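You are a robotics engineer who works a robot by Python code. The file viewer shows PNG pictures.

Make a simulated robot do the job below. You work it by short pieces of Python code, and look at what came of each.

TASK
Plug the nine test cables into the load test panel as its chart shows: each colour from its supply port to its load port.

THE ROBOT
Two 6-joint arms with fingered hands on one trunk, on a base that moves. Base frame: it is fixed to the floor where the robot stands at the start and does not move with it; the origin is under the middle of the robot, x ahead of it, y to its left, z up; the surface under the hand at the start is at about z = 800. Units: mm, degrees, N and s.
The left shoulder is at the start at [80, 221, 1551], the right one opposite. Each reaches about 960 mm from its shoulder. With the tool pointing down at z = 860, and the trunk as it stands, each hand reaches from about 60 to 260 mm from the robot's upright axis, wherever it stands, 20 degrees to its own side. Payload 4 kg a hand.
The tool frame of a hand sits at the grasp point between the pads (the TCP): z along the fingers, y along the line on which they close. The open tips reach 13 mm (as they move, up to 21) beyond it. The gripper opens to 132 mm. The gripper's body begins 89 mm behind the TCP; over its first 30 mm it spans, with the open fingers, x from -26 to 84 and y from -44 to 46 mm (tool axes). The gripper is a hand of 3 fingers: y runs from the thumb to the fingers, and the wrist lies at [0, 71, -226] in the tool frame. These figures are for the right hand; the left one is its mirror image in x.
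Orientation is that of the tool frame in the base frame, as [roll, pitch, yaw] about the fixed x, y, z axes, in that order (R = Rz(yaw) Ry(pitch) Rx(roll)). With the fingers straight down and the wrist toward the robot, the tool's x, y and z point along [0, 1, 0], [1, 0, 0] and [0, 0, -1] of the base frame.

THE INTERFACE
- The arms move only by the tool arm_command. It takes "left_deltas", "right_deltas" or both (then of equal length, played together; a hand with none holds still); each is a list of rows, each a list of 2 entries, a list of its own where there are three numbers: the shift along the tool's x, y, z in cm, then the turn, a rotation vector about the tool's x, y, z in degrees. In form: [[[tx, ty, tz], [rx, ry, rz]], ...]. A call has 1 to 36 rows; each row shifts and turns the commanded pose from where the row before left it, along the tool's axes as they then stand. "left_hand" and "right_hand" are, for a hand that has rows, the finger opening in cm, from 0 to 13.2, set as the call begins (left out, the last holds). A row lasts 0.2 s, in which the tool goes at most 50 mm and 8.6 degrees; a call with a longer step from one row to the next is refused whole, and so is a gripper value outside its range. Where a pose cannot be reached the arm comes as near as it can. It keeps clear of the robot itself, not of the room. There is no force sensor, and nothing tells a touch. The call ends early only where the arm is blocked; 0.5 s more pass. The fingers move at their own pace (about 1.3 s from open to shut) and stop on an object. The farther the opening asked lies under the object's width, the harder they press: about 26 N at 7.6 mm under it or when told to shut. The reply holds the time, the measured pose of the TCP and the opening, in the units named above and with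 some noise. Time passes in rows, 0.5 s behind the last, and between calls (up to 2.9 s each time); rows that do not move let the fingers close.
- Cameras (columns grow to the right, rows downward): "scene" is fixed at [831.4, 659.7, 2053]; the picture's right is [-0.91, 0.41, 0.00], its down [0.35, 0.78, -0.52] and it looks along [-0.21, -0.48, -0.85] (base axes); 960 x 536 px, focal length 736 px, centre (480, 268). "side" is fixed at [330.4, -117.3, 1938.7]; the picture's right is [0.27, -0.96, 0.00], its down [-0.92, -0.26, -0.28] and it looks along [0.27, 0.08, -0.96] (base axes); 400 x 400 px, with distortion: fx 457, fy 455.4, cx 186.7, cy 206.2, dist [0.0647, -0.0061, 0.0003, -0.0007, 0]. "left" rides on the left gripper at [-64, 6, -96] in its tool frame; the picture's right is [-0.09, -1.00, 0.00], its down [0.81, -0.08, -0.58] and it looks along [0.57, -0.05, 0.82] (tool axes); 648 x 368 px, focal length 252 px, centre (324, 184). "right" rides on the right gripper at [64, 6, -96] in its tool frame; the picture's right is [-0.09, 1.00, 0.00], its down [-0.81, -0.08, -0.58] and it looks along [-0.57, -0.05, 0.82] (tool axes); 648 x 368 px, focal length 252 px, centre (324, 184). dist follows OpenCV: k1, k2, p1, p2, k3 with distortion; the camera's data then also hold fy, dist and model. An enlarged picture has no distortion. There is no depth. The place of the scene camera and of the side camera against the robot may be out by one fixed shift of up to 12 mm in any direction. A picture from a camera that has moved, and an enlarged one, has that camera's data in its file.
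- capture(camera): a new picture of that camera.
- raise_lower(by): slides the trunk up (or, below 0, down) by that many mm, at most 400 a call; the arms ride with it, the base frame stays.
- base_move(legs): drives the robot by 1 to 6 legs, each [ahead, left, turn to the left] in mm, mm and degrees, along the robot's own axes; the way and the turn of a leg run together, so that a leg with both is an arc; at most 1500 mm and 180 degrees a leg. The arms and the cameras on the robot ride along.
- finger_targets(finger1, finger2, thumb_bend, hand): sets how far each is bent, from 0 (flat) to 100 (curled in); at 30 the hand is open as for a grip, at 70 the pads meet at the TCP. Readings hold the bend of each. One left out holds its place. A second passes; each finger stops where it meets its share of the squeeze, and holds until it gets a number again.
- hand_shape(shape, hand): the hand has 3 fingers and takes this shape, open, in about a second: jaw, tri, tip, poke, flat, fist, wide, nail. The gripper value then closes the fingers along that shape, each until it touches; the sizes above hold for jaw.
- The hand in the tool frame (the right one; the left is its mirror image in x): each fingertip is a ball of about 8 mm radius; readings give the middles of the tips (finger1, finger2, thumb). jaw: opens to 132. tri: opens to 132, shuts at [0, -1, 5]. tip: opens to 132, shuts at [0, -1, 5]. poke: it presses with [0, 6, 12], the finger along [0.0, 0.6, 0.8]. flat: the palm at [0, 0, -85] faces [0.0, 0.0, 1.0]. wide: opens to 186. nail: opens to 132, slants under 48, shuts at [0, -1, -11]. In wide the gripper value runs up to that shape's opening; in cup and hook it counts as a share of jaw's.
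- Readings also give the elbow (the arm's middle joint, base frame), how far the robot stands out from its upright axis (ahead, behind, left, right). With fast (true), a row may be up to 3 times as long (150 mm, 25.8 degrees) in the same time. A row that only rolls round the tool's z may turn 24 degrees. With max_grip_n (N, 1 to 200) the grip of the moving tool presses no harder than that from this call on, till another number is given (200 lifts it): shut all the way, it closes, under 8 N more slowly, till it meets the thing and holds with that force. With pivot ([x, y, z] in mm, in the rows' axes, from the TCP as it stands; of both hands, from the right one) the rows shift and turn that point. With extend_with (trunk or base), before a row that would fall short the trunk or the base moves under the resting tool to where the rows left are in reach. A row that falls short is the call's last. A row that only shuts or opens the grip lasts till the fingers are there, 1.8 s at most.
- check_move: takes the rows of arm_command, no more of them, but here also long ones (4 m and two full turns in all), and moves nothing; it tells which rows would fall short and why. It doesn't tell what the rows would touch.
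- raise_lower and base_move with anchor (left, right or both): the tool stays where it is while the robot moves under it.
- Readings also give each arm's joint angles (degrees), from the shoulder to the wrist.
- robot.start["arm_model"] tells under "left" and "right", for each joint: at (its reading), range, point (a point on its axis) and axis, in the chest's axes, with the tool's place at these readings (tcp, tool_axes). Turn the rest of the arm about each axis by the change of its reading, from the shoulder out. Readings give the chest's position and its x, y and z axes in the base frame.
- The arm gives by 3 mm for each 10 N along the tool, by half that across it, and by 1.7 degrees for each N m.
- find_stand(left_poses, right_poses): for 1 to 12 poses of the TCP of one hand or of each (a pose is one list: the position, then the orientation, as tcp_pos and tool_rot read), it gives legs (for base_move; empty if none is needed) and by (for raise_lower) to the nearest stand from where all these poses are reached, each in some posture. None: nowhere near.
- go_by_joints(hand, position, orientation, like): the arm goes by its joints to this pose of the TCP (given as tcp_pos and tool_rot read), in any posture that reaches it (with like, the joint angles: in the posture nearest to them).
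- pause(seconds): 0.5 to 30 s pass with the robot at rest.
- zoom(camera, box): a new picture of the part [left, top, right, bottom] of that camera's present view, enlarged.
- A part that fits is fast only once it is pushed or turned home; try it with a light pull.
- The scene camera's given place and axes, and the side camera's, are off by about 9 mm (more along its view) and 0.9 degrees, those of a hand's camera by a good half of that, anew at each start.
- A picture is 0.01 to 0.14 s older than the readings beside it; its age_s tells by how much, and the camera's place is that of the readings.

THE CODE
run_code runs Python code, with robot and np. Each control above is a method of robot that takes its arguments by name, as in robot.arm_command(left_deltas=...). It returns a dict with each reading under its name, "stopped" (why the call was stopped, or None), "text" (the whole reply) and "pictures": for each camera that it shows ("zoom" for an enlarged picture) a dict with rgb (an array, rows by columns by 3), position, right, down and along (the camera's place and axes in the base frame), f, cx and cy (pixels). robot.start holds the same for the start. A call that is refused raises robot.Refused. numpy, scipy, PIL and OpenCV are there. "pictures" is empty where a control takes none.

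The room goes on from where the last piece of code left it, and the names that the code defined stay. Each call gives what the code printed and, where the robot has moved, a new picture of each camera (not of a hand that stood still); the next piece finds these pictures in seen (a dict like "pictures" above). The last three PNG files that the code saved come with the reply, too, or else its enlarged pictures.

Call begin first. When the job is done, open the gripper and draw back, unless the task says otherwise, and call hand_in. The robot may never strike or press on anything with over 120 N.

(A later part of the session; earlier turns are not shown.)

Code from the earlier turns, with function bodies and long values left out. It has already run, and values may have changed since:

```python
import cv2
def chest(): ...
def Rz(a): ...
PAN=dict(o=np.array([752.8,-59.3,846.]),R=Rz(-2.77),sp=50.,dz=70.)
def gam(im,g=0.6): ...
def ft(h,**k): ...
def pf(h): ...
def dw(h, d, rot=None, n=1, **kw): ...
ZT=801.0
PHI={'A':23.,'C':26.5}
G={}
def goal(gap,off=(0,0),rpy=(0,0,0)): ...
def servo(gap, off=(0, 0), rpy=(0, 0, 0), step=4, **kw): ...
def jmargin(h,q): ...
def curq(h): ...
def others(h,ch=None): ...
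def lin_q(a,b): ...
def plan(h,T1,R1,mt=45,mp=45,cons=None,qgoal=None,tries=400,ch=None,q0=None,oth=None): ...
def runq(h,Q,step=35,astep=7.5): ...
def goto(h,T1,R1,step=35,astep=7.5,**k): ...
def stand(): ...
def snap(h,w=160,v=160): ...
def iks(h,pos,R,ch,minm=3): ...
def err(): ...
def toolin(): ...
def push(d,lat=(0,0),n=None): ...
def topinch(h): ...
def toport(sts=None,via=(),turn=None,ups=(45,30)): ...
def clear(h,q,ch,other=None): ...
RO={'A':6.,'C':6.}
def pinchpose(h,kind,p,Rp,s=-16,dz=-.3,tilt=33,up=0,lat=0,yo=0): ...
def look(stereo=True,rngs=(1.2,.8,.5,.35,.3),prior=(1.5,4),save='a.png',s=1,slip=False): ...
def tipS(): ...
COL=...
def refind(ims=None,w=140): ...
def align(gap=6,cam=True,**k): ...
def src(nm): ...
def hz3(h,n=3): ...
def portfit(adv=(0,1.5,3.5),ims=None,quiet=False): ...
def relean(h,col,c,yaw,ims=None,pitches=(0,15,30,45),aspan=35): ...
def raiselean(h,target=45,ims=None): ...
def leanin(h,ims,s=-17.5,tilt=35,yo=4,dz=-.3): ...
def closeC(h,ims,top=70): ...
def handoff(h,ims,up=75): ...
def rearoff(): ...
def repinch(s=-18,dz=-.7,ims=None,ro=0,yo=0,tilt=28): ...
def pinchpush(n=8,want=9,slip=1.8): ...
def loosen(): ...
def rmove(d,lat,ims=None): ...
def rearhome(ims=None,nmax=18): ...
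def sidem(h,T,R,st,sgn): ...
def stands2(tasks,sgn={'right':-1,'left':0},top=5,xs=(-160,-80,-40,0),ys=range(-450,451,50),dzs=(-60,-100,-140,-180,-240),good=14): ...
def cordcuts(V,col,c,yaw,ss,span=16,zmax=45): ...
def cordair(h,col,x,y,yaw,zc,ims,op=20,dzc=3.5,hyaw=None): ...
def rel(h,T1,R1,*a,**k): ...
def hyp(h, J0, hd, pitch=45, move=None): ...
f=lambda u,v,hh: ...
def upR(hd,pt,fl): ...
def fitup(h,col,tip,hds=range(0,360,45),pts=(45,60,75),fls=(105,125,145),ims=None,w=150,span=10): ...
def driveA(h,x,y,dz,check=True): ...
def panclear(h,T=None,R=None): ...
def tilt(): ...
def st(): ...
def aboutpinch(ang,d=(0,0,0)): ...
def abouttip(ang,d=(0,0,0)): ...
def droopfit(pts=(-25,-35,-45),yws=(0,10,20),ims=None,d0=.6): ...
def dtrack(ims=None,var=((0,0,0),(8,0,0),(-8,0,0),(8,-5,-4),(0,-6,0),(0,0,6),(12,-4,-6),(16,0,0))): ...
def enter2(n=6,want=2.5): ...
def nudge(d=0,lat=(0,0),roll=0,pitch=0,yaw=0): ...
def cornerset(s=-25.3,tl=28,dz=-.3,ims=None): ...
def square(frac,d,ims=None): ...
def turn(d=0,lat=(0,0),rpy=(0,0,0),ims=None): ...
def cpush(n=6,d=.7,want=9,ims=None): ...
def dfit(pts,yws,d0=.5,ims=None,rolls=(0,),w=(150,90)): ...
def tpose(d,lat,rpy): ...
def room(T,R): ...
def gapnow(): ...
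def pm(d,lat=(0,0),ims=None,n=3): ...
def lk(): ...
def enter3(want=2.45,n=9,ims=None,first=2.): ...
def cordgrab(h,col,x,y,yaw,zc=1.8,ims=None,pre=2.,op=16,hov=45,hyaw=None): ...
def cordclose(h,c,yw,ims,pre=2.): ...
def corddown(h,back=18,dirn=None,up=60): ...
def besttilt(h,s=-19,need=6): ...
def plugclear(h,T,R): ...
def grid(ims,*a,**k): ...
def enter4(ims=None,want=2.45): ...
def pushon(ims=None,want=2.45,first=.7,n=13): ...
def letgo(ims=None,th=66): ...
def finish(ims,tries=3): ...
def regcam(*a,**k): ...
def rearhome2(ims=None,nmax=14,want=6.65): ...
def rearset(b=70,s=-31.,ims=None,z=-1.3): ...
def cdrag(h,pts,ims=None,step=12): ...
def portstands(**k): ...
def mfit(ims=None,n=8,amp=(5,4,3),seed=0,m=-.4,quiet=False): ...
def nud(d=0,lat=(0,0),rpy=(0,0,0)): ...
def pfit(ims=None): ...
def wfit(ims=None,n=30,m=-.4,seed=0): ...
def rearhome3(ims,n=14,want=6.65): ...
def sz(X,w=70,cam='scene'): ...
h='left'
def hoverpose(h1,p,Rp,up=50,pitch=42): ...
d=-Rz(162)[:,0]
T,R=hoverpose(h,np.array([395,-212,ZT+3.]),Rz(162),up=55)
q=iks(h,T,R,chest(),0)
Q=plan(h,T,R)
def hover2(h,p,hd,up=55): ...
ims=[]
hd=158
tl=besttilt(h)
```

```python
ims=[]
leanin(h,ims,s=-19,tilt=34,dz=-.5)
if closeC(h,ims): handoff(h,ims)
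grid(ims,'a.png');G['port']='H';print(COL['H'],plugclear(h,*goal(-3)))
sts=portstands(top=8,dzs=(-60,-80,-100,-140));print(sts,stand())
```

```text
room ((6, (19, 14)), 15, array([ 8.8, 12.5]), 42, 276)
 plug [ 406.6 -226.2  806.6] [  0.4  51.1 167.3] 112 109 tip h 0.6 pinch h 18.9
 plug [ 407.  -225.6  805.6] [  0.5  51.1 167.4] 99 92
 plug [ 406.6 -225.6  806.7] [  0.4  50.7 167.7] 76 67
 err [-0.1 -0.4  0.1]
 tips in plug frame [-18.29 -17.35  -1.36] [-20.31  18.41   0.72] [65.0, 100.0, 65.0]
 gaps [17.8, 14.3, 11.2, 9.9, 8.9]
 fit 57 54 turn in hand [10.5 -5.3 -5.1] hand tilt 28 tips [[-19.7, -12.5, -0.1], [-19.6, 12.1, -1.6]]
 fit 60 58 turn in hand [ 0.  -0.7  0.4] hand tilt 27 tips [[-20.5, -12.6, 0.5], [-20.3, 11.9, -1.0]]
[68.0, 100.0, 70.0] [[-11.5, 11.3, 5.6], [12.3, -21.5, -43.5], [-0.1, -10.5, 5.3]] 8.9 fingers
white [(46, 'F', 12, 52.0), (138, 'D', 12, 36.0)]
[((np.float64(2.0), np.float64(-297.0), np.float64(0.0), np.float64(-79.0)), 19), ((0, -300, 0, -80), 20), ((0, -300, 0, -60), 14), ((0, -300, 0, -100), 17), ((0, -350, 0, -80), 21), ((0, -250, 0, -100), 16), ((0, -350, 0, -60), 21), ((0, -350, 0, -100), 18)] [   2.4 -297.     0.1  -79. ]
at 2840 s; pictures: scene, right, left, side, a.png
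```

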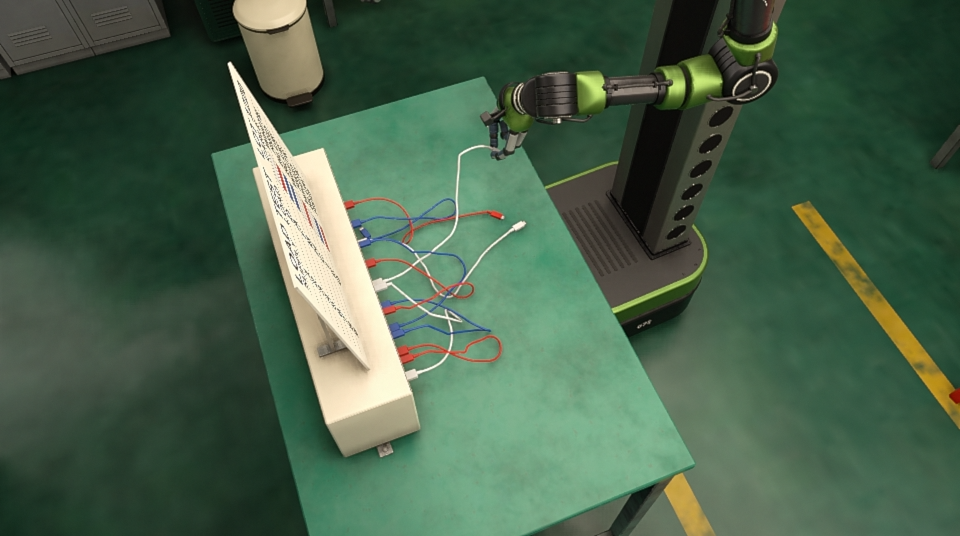

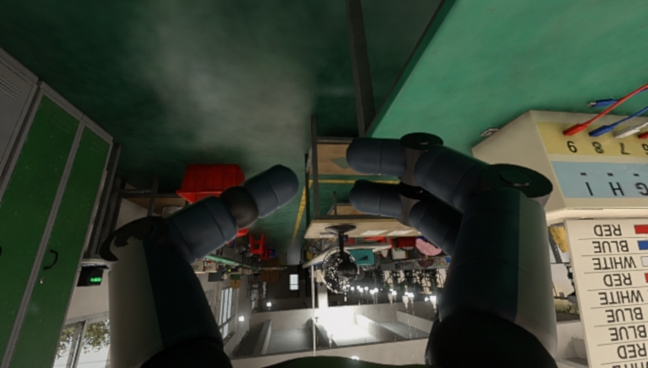

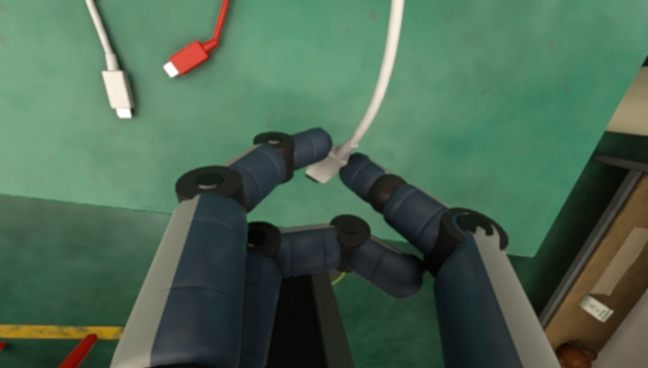

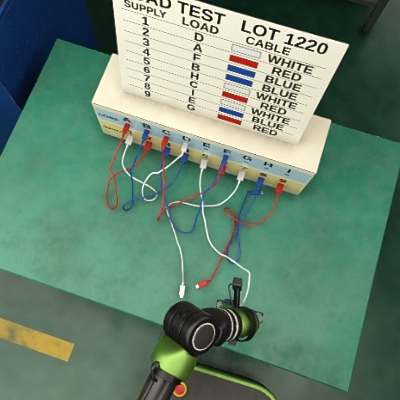

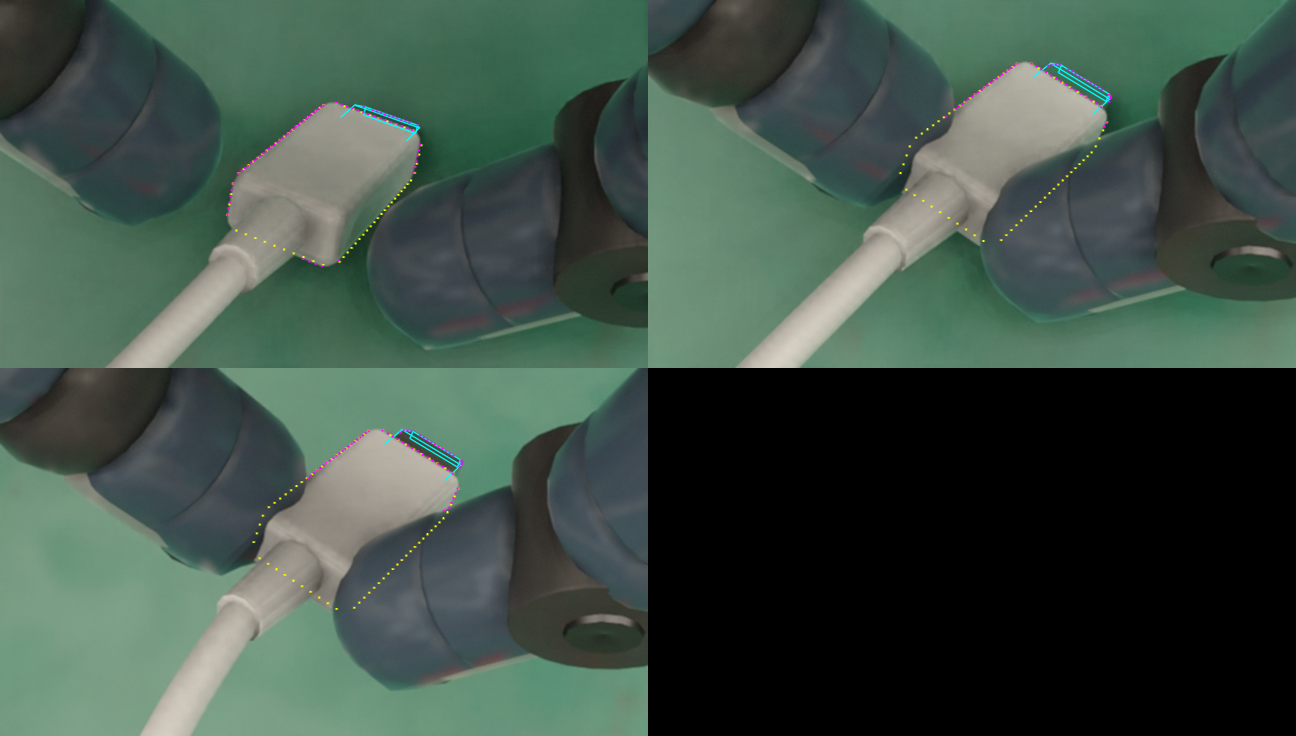

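```python
toport(sts=[tuple(stand())],via=[np.array([540,-215,925.])])
align(gap=4);ims=[];mfit(ims);grid(ims,'a.png');print(jmargin(h,curq(h)))
```

```text
to stand (np.float64(2.4), np.float64(-297.0), np.float64(0.1), np.float64(-79.0))
 fit 59 53 0.037 shift in hand [ 0.37 -0.03  0.52] [ 0.32 -3.19 -0.97] hand tilt 24
 tips in plug frame [-20.61 -12.93   1.21] [-20.84  11.36   1.29] [68.0, 100.0, 70.0]
[68.0, 100.0, 70.0] [[-11.5, 11.3, 5.6], [12.3, -21.5, -43.5], [0.4, -9.8, 3.8]] 8.8 fingers
 fit 125 81 0.05 shift in hand [-1.07 -0.22  0.49] [ 0.53 -2.04 -0.94] 
 tip rel. port (in,left,up) [-40.57  -1.28   6.3 ] rpy [ 0.7  -5.38 -2.09]
 fit 113 100 0.033 shift in hand [-0.32 -0.25  0.61] [0.15 2.19 1.47] 
 tip rel. port (in,left,up) [-10.23   1.3   -0.51] rpy [0.43 2.42 1.65]
 fit 120 98 0.039 shift in hand [ 0.33  0.08 -0.3 ] [-0.42 -0.26 -0.39] 
 tip rel. port (in,left,up) [-3.93 -0.62 -1.14] rpy [-0.59 -0.28 -0.42]
 inl 99 / 114 k 8 tip [-3.93 -0.63 -1.14] rpy [-0.6 -0.3 -0.5] tilt 24.2 pinch [-19.6  -0.4   0.5] 8.8 clear (np.float64(14.2), 5)
22.299999999999997
at 2855 s; pictures: scene, right, left, side, a.png
```

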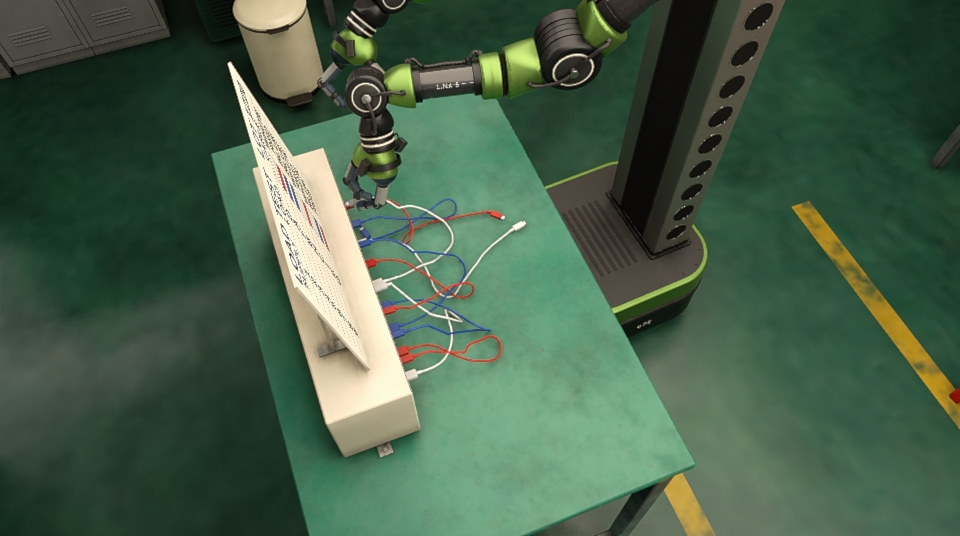

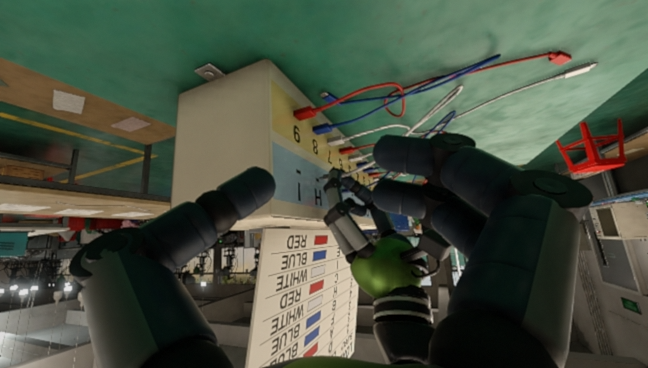

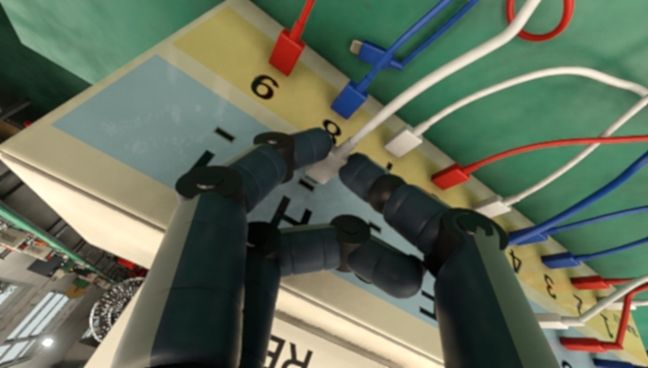

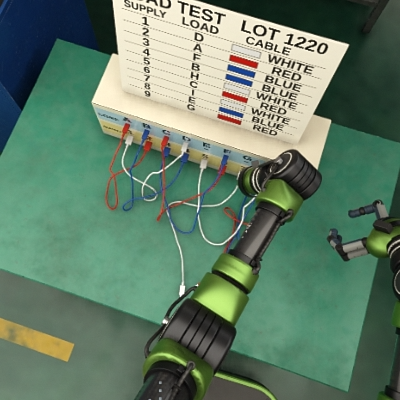

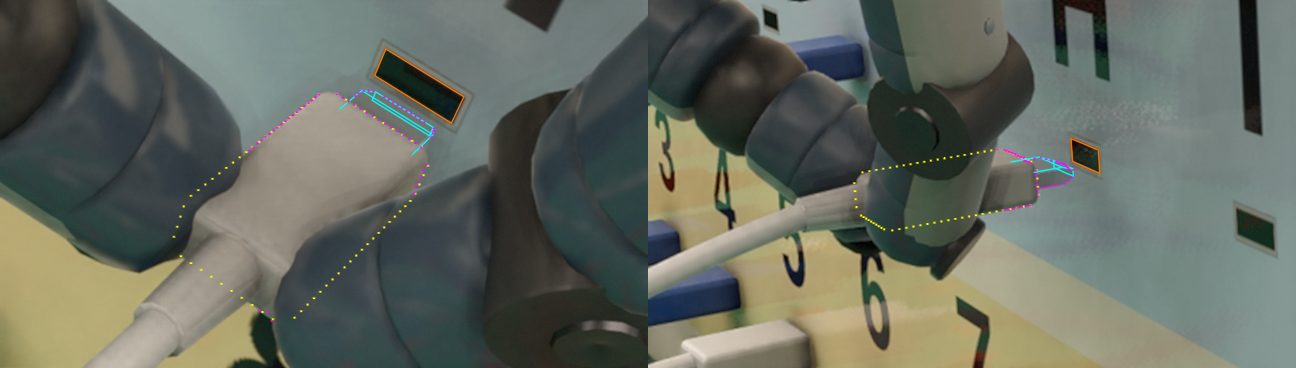

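```python
def enter5(ims):
    e,a=err()
    e,a=nud(-1.6-e[0],(-e[1],-e[2]),-a*(np.abs(a)>1.5)*.8)
    for k in range(5):
        if np.abs(e[1:]).max()<.35 and e[0]>-1.3 and np.abs(a).max()<3: break
        e,a=nud(np.clip(-.7-e[0],0,.8),(-e[1]*.9,-e[2]*.9),-a*(np.abs(a)>2)*.7)
    if np.abs(e[1:]).max()>.5 or np.abs(a).max()>4: mfit(ims);print('not lined up');return False
    G['t0']=toolin();G['cum']=0;G['lat']=np.zeros(2);G['over']=0
    return pushon(ims,2.45,1.2-e[0])
ims=[];ok=enter5(ims);print(ok);grid(ims,'a.png')
```

```text
inl 97 / 109 k 8 tip [-1.21  0.64  0.14] rpy [-0.8 -0.6 -0.7] tilt 23.9 pinch [-19.7  -0.5   0.6] 8.8 clear (np.float64(12.0), 5)
 inl 95 / 109 k 8 tip [-0.9  -0.13  0.1 ] rpy [-0.6 -0.7 -0.1] tilt 23.8 pinch [-19.5  -0.4   0.5] 8.8 clear (np.float64(11.8), 5)
 cum 2.1 over 0.4 tip [-0.36  0.11  0.15] rpy [-2.  -1.6 -1.3] pinch [-19.   -0.5  -1. ] 9.2 inl 64
 cum 3.1 over 0.5 tip [0.55 0.41 0.09] rpy [-2.  -1.2 -1.9] pinch [-18.9  -0.5  -0.8] 9.1 inl 60
 cum 4.1 over 1.4 tip [0.85 0.45 0.28] rpy [0.4 0.3 2.7] pinch [-18.2  -0.4  -0.5] 9.1 inl 56
 cum 5.1 over 2.0 tip [1.29 0.47 0.17] rpy [1.2 0.2 1.9] pinch [-18.2  -0.5  -0.2] 9.1 inl 57
 cum 6.1 over 2.8 tip [1.38 0.37 0.17] rpy [0.9 0.1 1.7] pinch [-18.2  -0.6  -0.2] 9.1 inl 58
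 cum 7.1 over 3.1 tip [2.19 0.4  0.11] rpy [ 0.6 -0.9  1.4] pinch [-18.2  -0.7  -0.1] 9.3 inl 55
 cum 7.8 over 3.5 tip [2.4  0.37 0.13] rpy [ 0.4 -2.1  0.7] pinch [-18.1  -0.9  -0. ] 9.3 inl 59
 cum 8.5 over 4.1 tip [2.3  0.37 0.21] rpy [ 0.2 -2.1  1. ] pinch [-17.9  -0.7  -0.1] 9.3 inl 52
 cum 9.2 over 0.3 tip [ 2.18 -0.18  0.21] rpy [-3.   2.2 -6.3] pinch [-15.2  -0.3  -0.4] 5.5 inl 48
False
at 2863 s; pictures: scene, left, side, a.png
```

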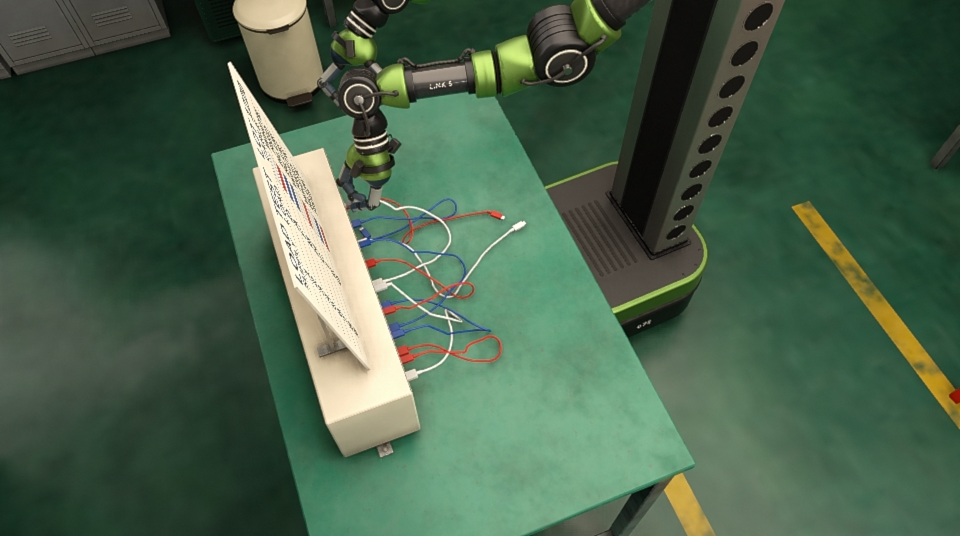

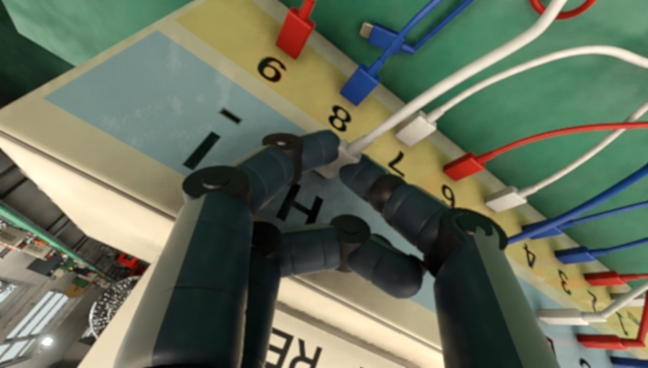

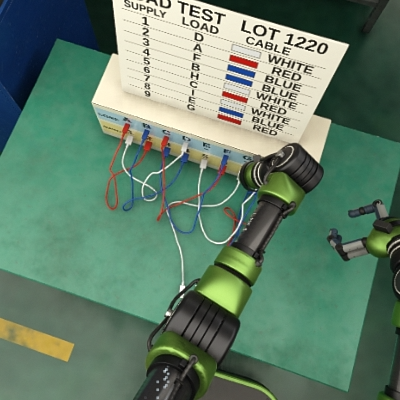

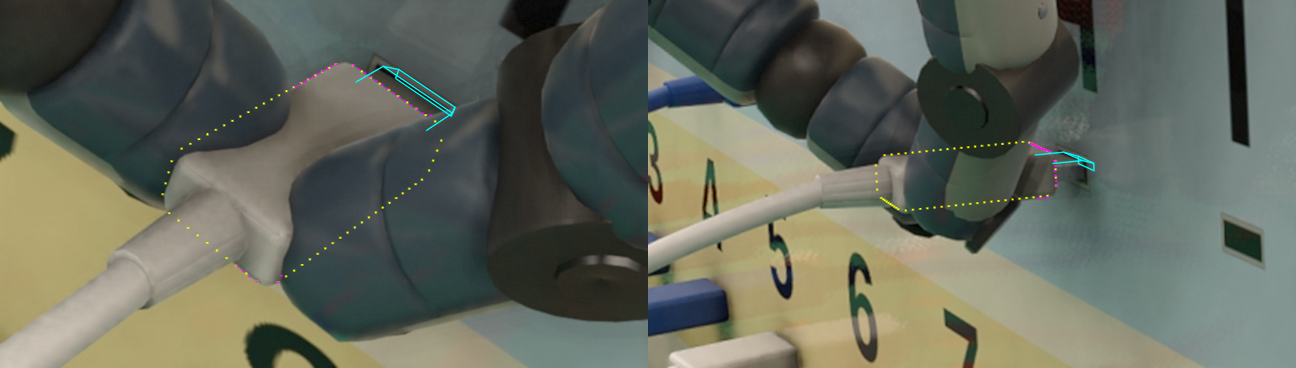

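```python
ims=[];pf(h)
e,a=turn(0,(-1.3,-.3));pf(h)
for f1,tb in[(68,69),(67,68),(65,67)]:
    ft(h,finger1=f1,thumb_bend=tb);e,a=pfit()
e,a=portfit(adv=(0,),ims=ims);pf(h);grid(ims,'a.png')
```

```text
[71.0, 100.0, 70.0] [[-12.0, 6.5, 5.3], [12.3, -21.5, -43.5], [-0.4, -10.0, 4.7]] 5.5 fingers
 inl 48 tip [ 2.05 -0.09  0.28] rpy [-1.6  1.6 -4.3] tips [[-15.7, -10.1, -0.7], [-15.0, 10.0, -0.3]] 5.5
[71.0, 100.0, 70.0] [[-12.0, 6.5, 5.3], [12.3, -21.5, -43.5], [-0.4, -10.0, 4.7]] 5.5 fingers
 inl 44 tip [ 2.38  0.02 -0.34] rpy [ 4.7 -5.1 -0.5] tips [[-14.7, -12.4, 5.1], [-15.7, 12.4, 1.1]] 10.2
 inl 35 tip [ 1.65 -0.82  0.45] rpy [-10.9  -4.2  -0.1] tips [[-12.7, -14.8, -0.0], [-14.6, 13.7, 3.9]] 13.9
 inl 43 tip [-0.2  -0.36 -0.59] rpy [6.2 2.7 1.3] tips [[-10.3, -16.0, 4.6], [-12.4, 15.0, -2.7]] 17.0
 inl 51 tip [-0.26  0.07 -0.5 ] rpy [7.3 2.5 2.3] tips [[-10.5, -16.1, 4.9], [-12.0, 14.8, -3.0]]
[65.0, 100.0, 67.0] [[-11.7, 15.6, 4.9], [12.3, -21.5, -43.5], [0.2, -14.0, 4.5]] 17.0 fingers
at 2867 s; pictures: scene, left, side, a.png
```

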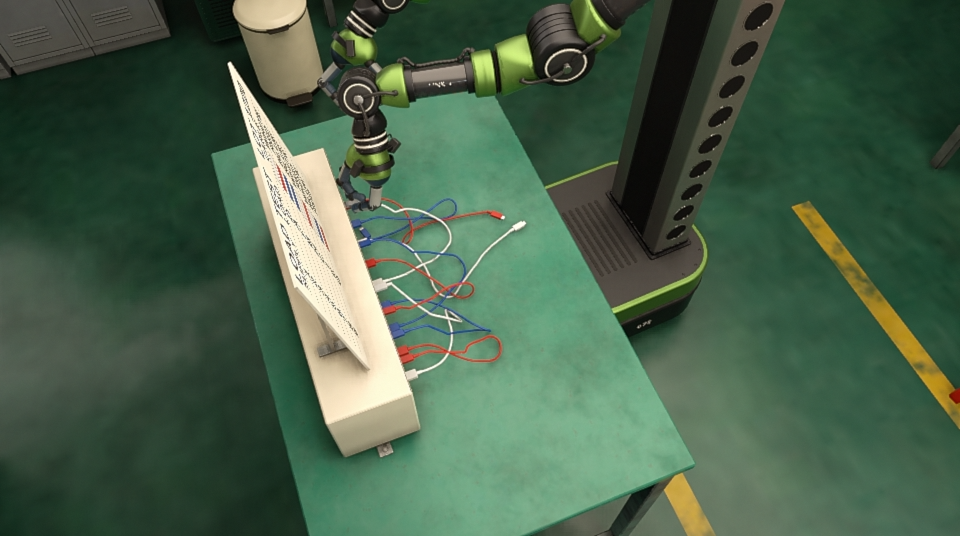

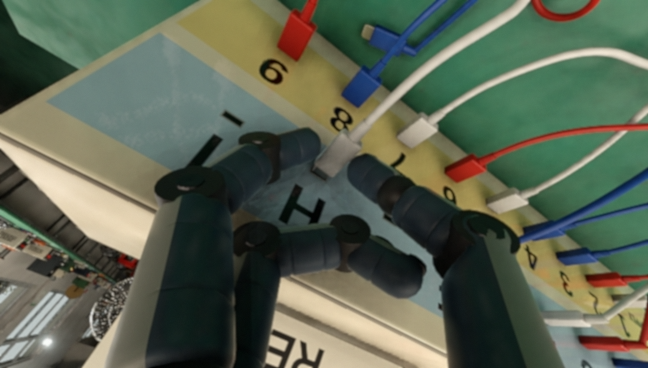

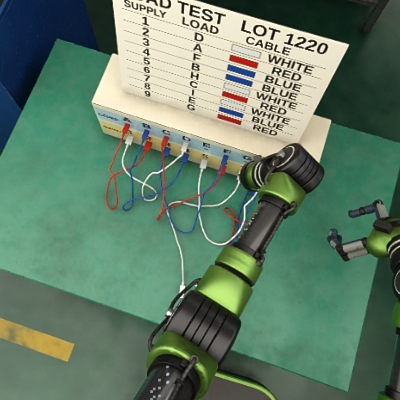

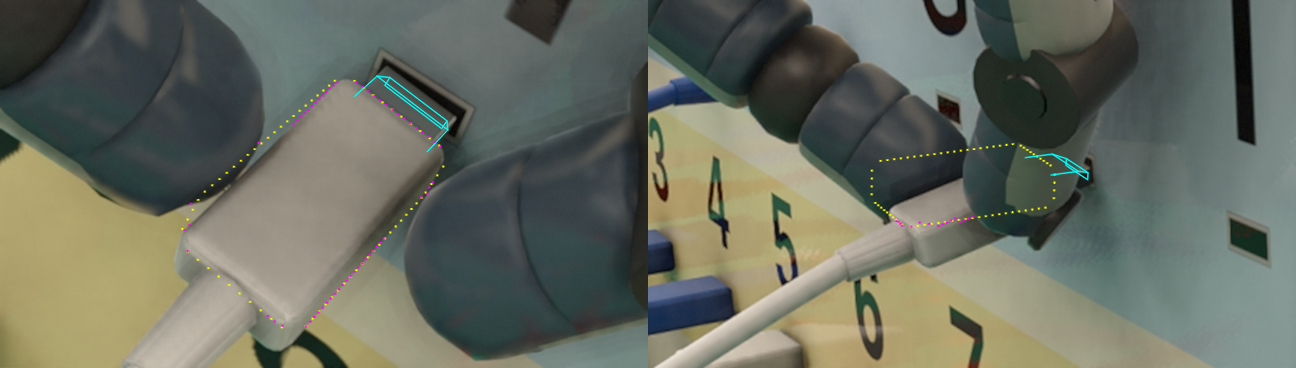

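```python
ims=[];dfit((-12,-18,-24),(-5,0,5),d0=1.2,ims=ims,w=(116,72));dtrack(ims);grid(ims,'a.png');print(tilt(),panclear(h,G['T'],G['RT']))
```

```text
inl 86 tip [ 1.98  0.18 -0.04] rpy [  7.5 -12.3  -0.7] tips [[-10.7, -16.5, 9.1], [-14.7, 14.3, 2.0]]
 inl 95 tip [ 2.    0.18 -0.05] rpy [  7.8 -12.2  -0.7] tips [[-10.7, -16.4, 9.2], [-14.8, 14.3, 1.9]]
12.6 (np.float64(2.3), 5)
at 2867 s; pictures: a.png
```

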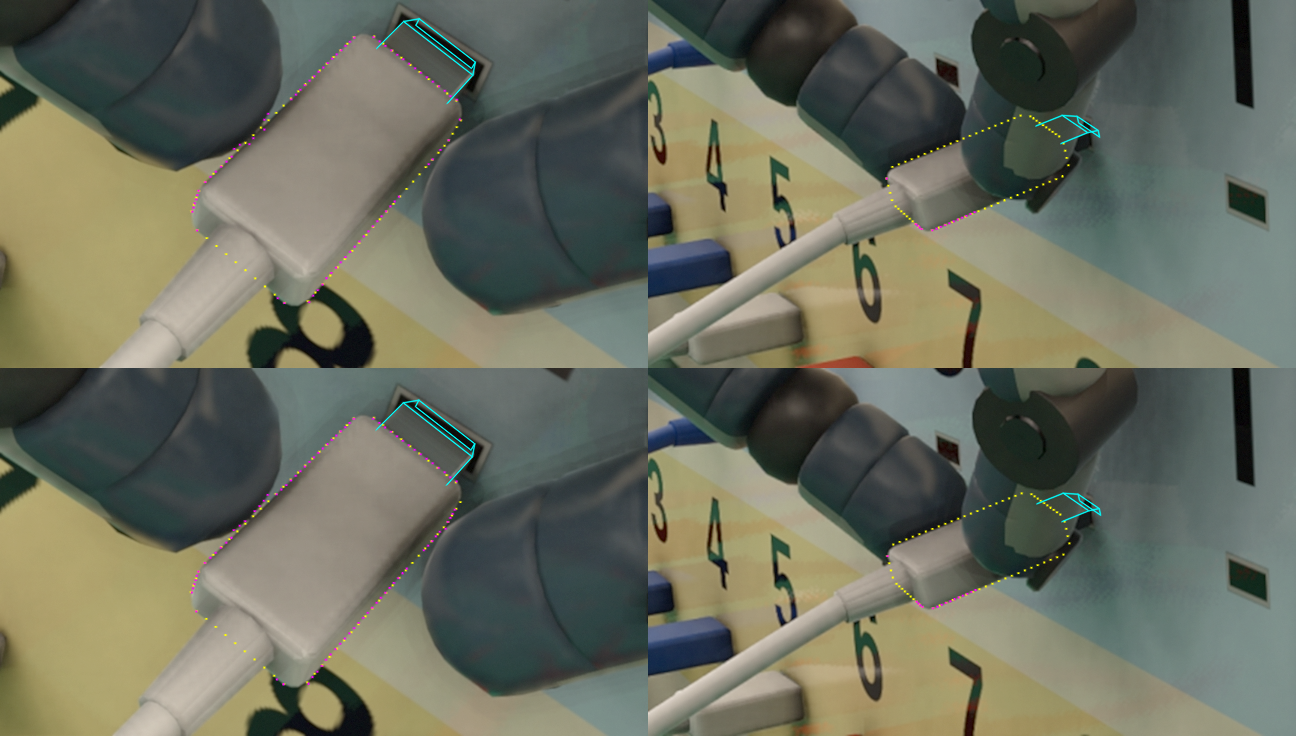

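```python
ims=[];ft(h,finger1=65,thumb_bend=65);dtrack(var=((0,0,0),(0,-4,0),(-5,0,0)))
push(-8,(0,-2),n=4);dtrack(var=((0,0,0),(0,-4,0),(-5,0,0)))
rearset(b=69,z=-2.,ims=ims);pf(h);grid(ims,'a.png')
```

```text
inl 69 tip [ 0.66  0.43 -0.94] rpy [ 15.5 -13.4  -5.3] tips [[-7.6, -16.4, 12.4], [-15.3, 15.1, 1.7]]
 inl 76 tip [ 1.68  1.23 -2.43] rpy [ 14.9 -10.8  -2.2] tips [[-17.8, -16.7, 12.2], [-23.6, 15.1, 1.1]]
 inl 68 tip [-0.66 -0.56  1.67] rpy [-17.7 -28.9 -10.1] tips [[-29.7, -15.3, -0.9], [-34.5, 6.1, 8.9]]
[69.0, 100.0, 69.0] [[-12.8, 9.2, 4.7], [12.3, -21.5, -43.5], [-0.4, -11.4, 4.0]] 8.5 fingers
at 2876 s; pictures: scene, left, side, a.png
```

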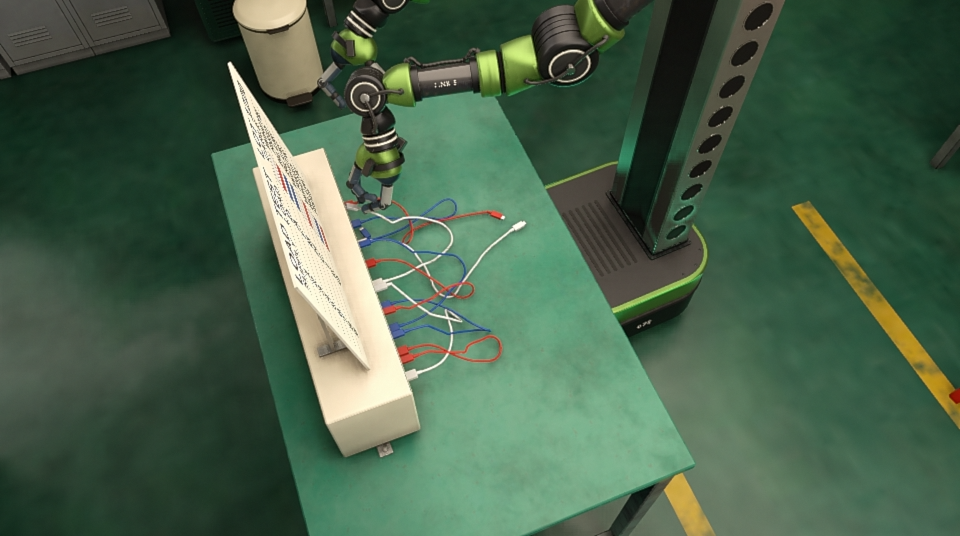

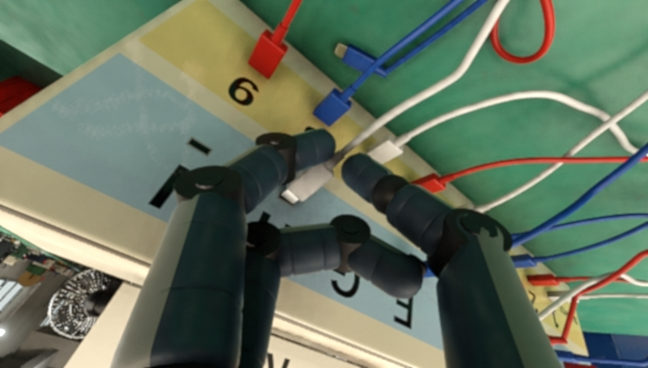

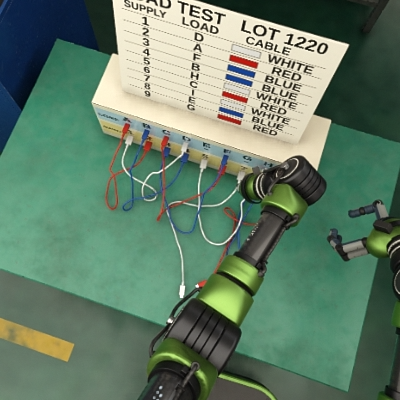

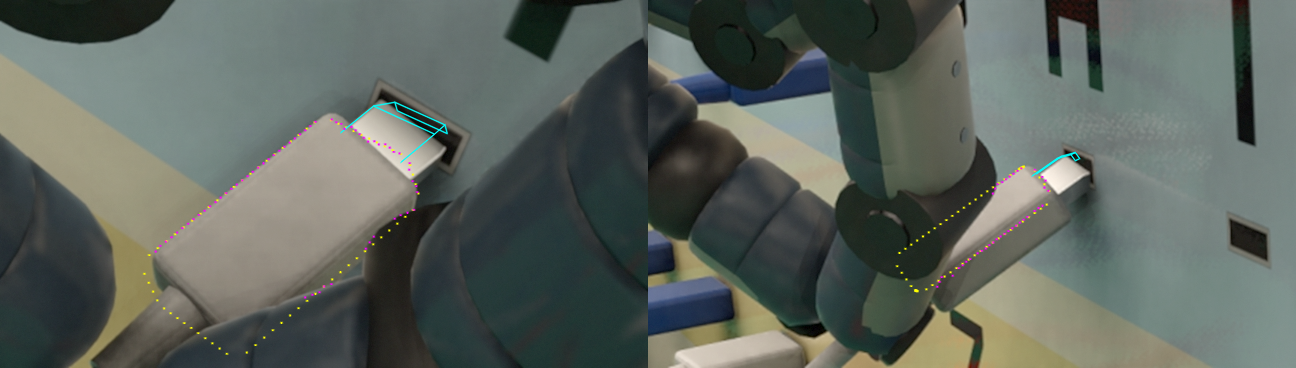

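```python
ims=[];dfit((-26,-33,-40),(-14,-6,2),d0=.3,ims=None,rolls=(5,20),w=(130,80));dtrack(ims,var=((0,0,0),(6,0,0),(-6,0,0),(0,-4,0),(0,4,0),(0,0,4),(0,0,-4)));ims+=[gam(z['rgb'])[::-1,::-1] for z in G['zs']];grid(ims,'a.png')
```

```text
inl 110 tip [ 1.46 -0.2   0.08] rpy [  9.5 -30.3 -11.2] tips [[-30.3, -14.9, 9.6], [-35.4, 8.6, 8.8]]
 inl 112 tip [ 1.39 -0.22  0.15] rpy [  9.4 -30.4 -11.2] tips [[-30.3, -14.9, 9.5], [-35.4, 8.6, 8.8]]
at 2876 s; pictures: a.png
```

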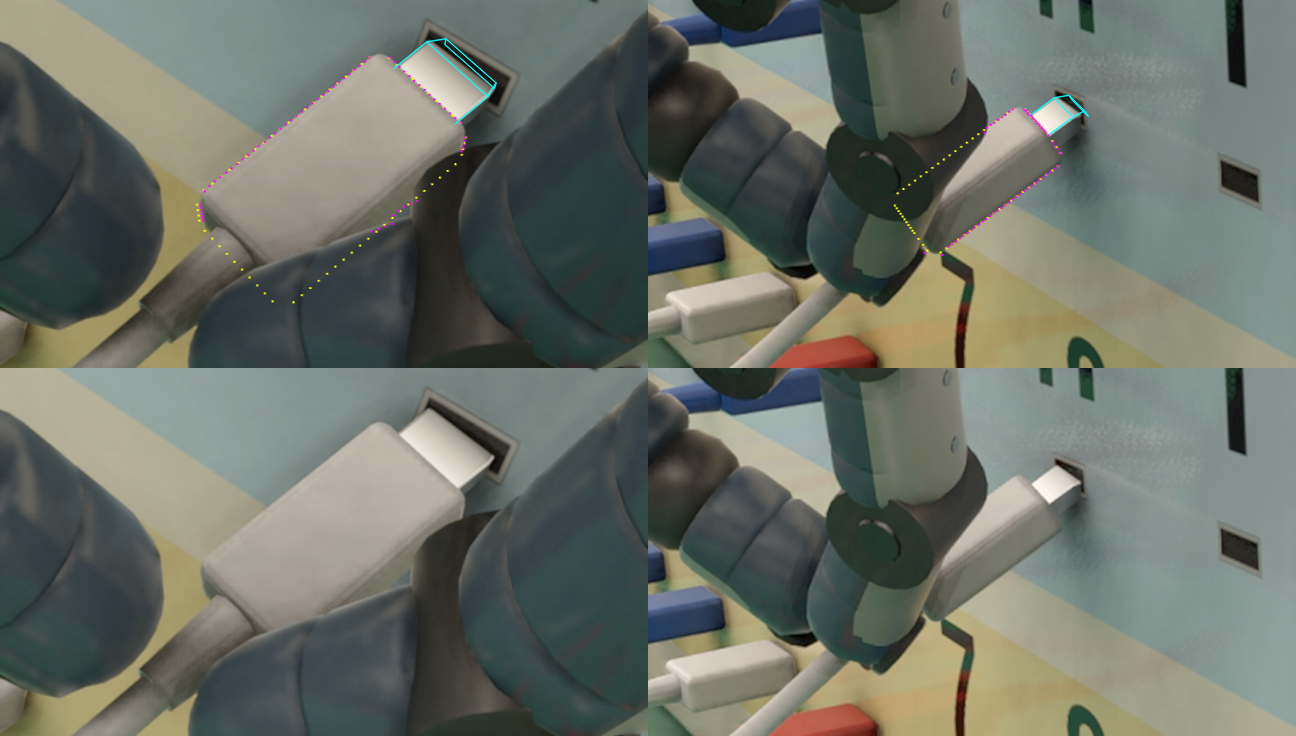

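```python
print(PHI,RO)
for tl in(33,28,22,16):
    T,R=pinchpose(h,'C',G['p'],G['R'],s=-18.5,dz=-.5,tilt=tl,yo=-4);qs=iks(h,T,R,chest(),0)
    print(tl,np.round(T),[np.round(q) for q in qs],[round(jmargin(h,q)) for q in qs],qs and np.round(clear(h,qs[0],chest(),others(h,chest()))[:3]),np.round(T+R@[-64,6,-96]),qs and panclear(h,T,R))
print(np.round(curq(h)));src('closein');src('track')
```

```text
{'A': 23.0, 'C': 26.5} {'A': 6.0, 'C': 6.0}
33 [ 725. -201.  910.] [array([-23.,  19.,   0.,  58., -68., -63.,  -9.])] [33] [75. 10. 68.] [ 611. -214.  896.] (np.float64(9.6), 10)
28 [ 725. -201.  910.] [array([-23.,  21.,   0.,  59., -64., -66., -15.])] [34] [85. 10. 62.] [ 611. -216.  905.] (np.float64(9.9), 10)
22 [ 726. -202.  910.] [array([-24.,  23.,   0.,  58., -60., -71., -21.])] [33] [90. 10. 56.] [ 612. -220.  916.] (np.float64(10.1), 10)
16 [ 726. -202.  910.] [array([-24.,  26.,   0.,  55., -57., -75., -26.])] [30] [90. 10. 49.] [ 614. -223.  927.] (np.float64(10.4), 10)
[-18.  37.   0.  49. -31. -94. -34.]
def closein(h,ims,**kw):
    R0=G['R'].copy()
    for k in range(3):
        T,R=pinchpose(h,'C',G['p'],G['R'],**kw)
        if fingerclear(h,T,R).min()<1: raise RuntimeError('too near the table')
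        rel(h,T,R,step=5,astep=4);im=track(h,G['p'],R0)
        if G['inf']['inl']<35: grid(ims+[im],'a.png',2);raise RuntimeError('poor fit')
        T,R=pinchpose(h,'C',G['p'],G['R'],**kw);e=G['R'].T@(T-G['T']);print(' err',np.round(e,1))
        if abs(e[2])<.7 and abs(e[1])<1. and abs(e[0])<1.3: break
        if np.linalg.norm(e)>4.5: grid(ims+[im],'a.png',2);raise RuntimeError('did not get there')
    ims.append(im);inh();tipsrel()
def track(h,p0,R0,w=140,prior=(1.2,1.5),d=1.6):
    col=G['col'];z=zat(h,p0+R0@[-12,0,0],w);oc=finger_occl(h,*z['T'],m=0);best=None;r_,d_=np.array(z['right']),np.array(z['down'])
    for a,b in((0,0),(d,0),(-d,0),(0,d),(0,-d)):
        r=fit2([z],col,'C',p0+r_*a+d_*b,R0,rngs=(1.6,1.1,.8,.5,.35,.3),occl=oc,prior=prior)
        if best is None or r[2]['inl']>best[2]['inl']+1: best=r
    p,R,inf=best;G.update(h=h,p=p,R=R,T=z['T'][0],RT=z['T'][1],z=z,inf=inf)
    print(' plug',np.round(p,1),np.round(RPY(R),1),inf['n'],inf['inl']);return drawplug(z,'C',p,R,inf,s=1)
at 2876 s; pictures: none, as the robot has not moved
```

```python
ims=[];ft(h,finger1=65,thumb_bend=65);kw=dict(s=-18.5,dz=-.5,tilt=33,yo=-4);V0=((0,0,0),(4,0,0),(-4,0,0),(0,-3,0),(0,0,3))
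def dgo(up,step=4):
    T,R=pinchpose(h,'C',G['p'],G['R'],**kw);rel(h,T+G['R'][:,2]*up,R,step=step,astep=4);dtrack(var=V0)
    if G['inf']['inl']<45: dtrack(ims);grid(ims,'a.png');raise RuntimeError('poor fit')
push(-2,(0,6),n=2);dtrack(var=V0);dgo(16);dgo(8);dgo(0,2)
for k in range(2):
    t=tipS().mean(0)
    if abs(t[1])<.9 and abs(t[2]+.5)<.6 and abs(t[0]+18.5)<1.3: break
    rel(h,G['T']+G['R']@([-18.5,0,-.5]-t),G['RT'],step=1);dtrack(var=V0)
dtrack(ims,var=V0);grid(ims,'a.png')
```

```text
inl 136 tip [1.47 0.   0.03] rpy [  9.3 -30.2 -10.7] tips [[-23.6, -19.5, 14.9], [-38.1, 13.1, 14.3]]
 inl 135 tip [1.55 0.   0.03] rpy [  9.4 -30.3 -11.1] tips [[-15.8, -16.9, 14.5], [-17.9, 18.7, 16.5]]
 inl 110 tip [1.53 0.11 0.02] rpy [  9.  -30.1 -10.4] tips [[-17.3, -18.5, 5.8], [-19.1, 17.0, 7.7]]
 inl 115 tip [ 1.55  0.2  -0.14] rpy [  8.4 -29.2  -9.3] tips [[-18.1, -17.4, -1.6], [-19.5, 18.2, 0.2]]
 inl 114 tip [ 1.57  0.14 -0.12] rpy [  8.4 -29.3  -9.5] tips [[-18.1, -17.4, -1.5], [-19.6, 18.1, 0.3]]
at 2882 s; pictures: scene, left, side, a.png
```

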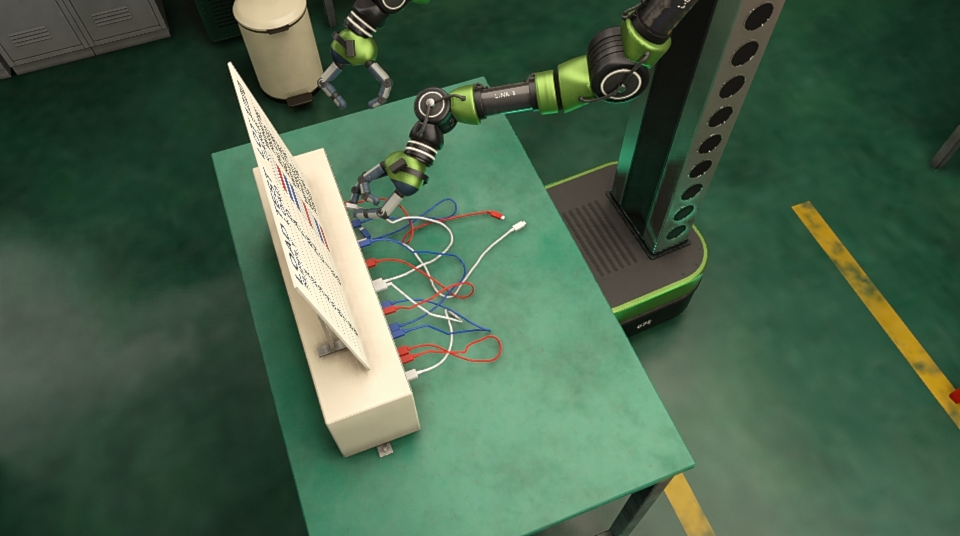

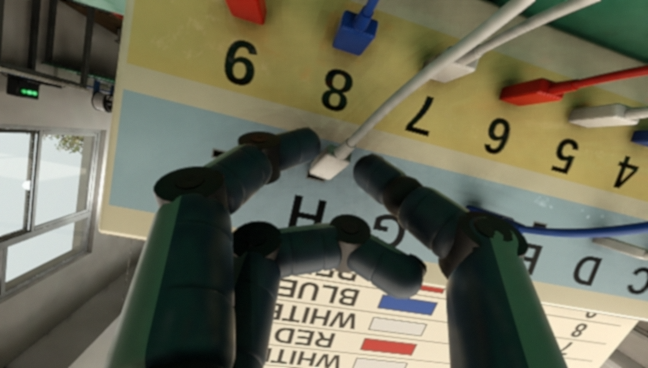

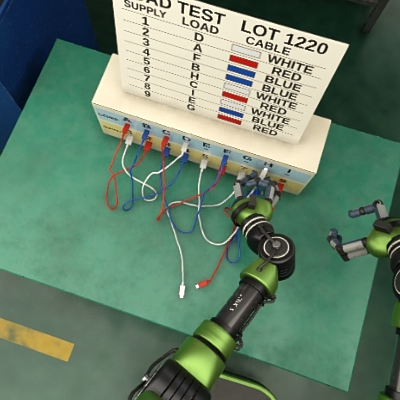

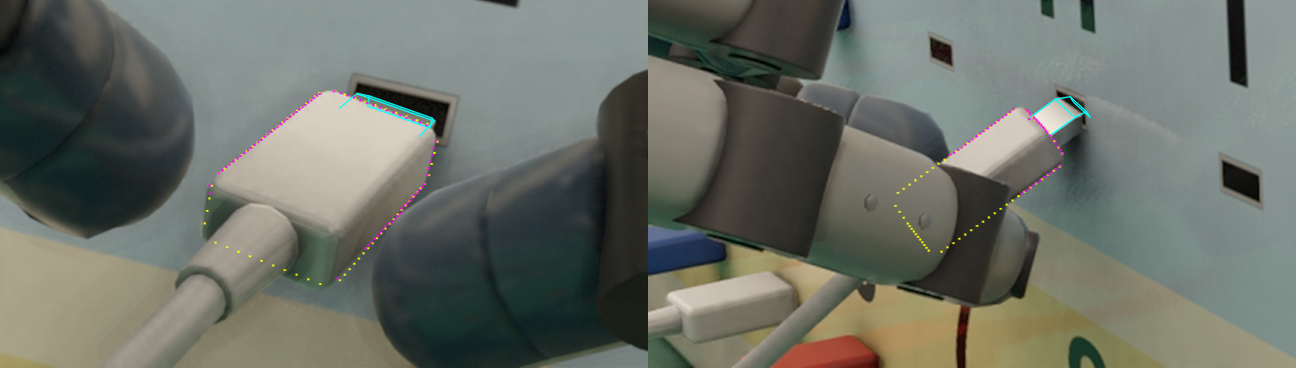

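```python
ims=[]
if closeC(h,ims):
    rel(h,G['T']+PAN['R']@[-5,0,-1.5],G['RT'],step=2);refind(ims);rel(h,G['T']+PAN['R']@[-10,0,0],G['RT'],step=3);refind([])
    look(save=None,rngs=(2,1.2,.8,.5,.35,.3));servo(14,step=5);align(gap=4,cam=False);mfit(ims)
grid(ims,'a.png')
```

```text
gaps [17.6, 15.1, 11.1, 10.4, 10.3]
 fit 48 46 turn in hand [11.6  4.9  0.3] hand tilt 39 tips [[-22.0, -11.4, -1.1], [-19.9, 13.3, -1.6]]
 fit 61 54 turn in hand [ -2.8 -11.9  -4.7] hand tilt 27 tips [[-19.0, -12.8, 0.3], [-19.3, 10.7, 1.7]]
 fit 61 52 turn in hand [ 0.3 -0.1 -0.1] hand tilt 27 tips [[-20.8, -12.1, 0.5], [-21.0, 11.7, 2.5]]
 fit 119 101 0.043 shift in hand [-1.92 -0.64  1.32] [-0.58  0.69  0.63] 
 tip rel. port (in,left,up) [-14.27  -3.25  -0.44] rpy [ 20.45 -33.8  -16.87]
 fit 119 89 0.056 shift in hand [0.29 0.18 0.21] [ 0.44 -2.63 -0.19] 
 tip rel. port (in,left,up) [-14.43  -0.66   0.46] rpy [ 0.54 -2.38 -0.56]
 fit 114 98 0.044 shift in hand [-0.32 -0.23  0.37] [ 1.2   0.34 -0.22] 
 tip rel. port (in,left,up) [-10.33  -0.03   0.31] rpy [ 1.34  0.3  -0.16]
 fit 113 80 0.044 shift in hand [-0.12 -0.04  0.14] [ 0.24 -0.35  0.06] 
 tip rel. port (in,left,up) [-4.27 -0.83  0.38] rpy [ 0.27 -0.56  0.29]
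 inl 80 / 105 k 8 tip [-4.24 -0.83  0.37] rpy [ 0.1 -0.6  0.2] tilt 25.3 pinch [-18.8   0.6   0.2] 9.1 clear (np.float64(13.9), 5)
at 2898 s; pictures: scene, left, side, a.png
```

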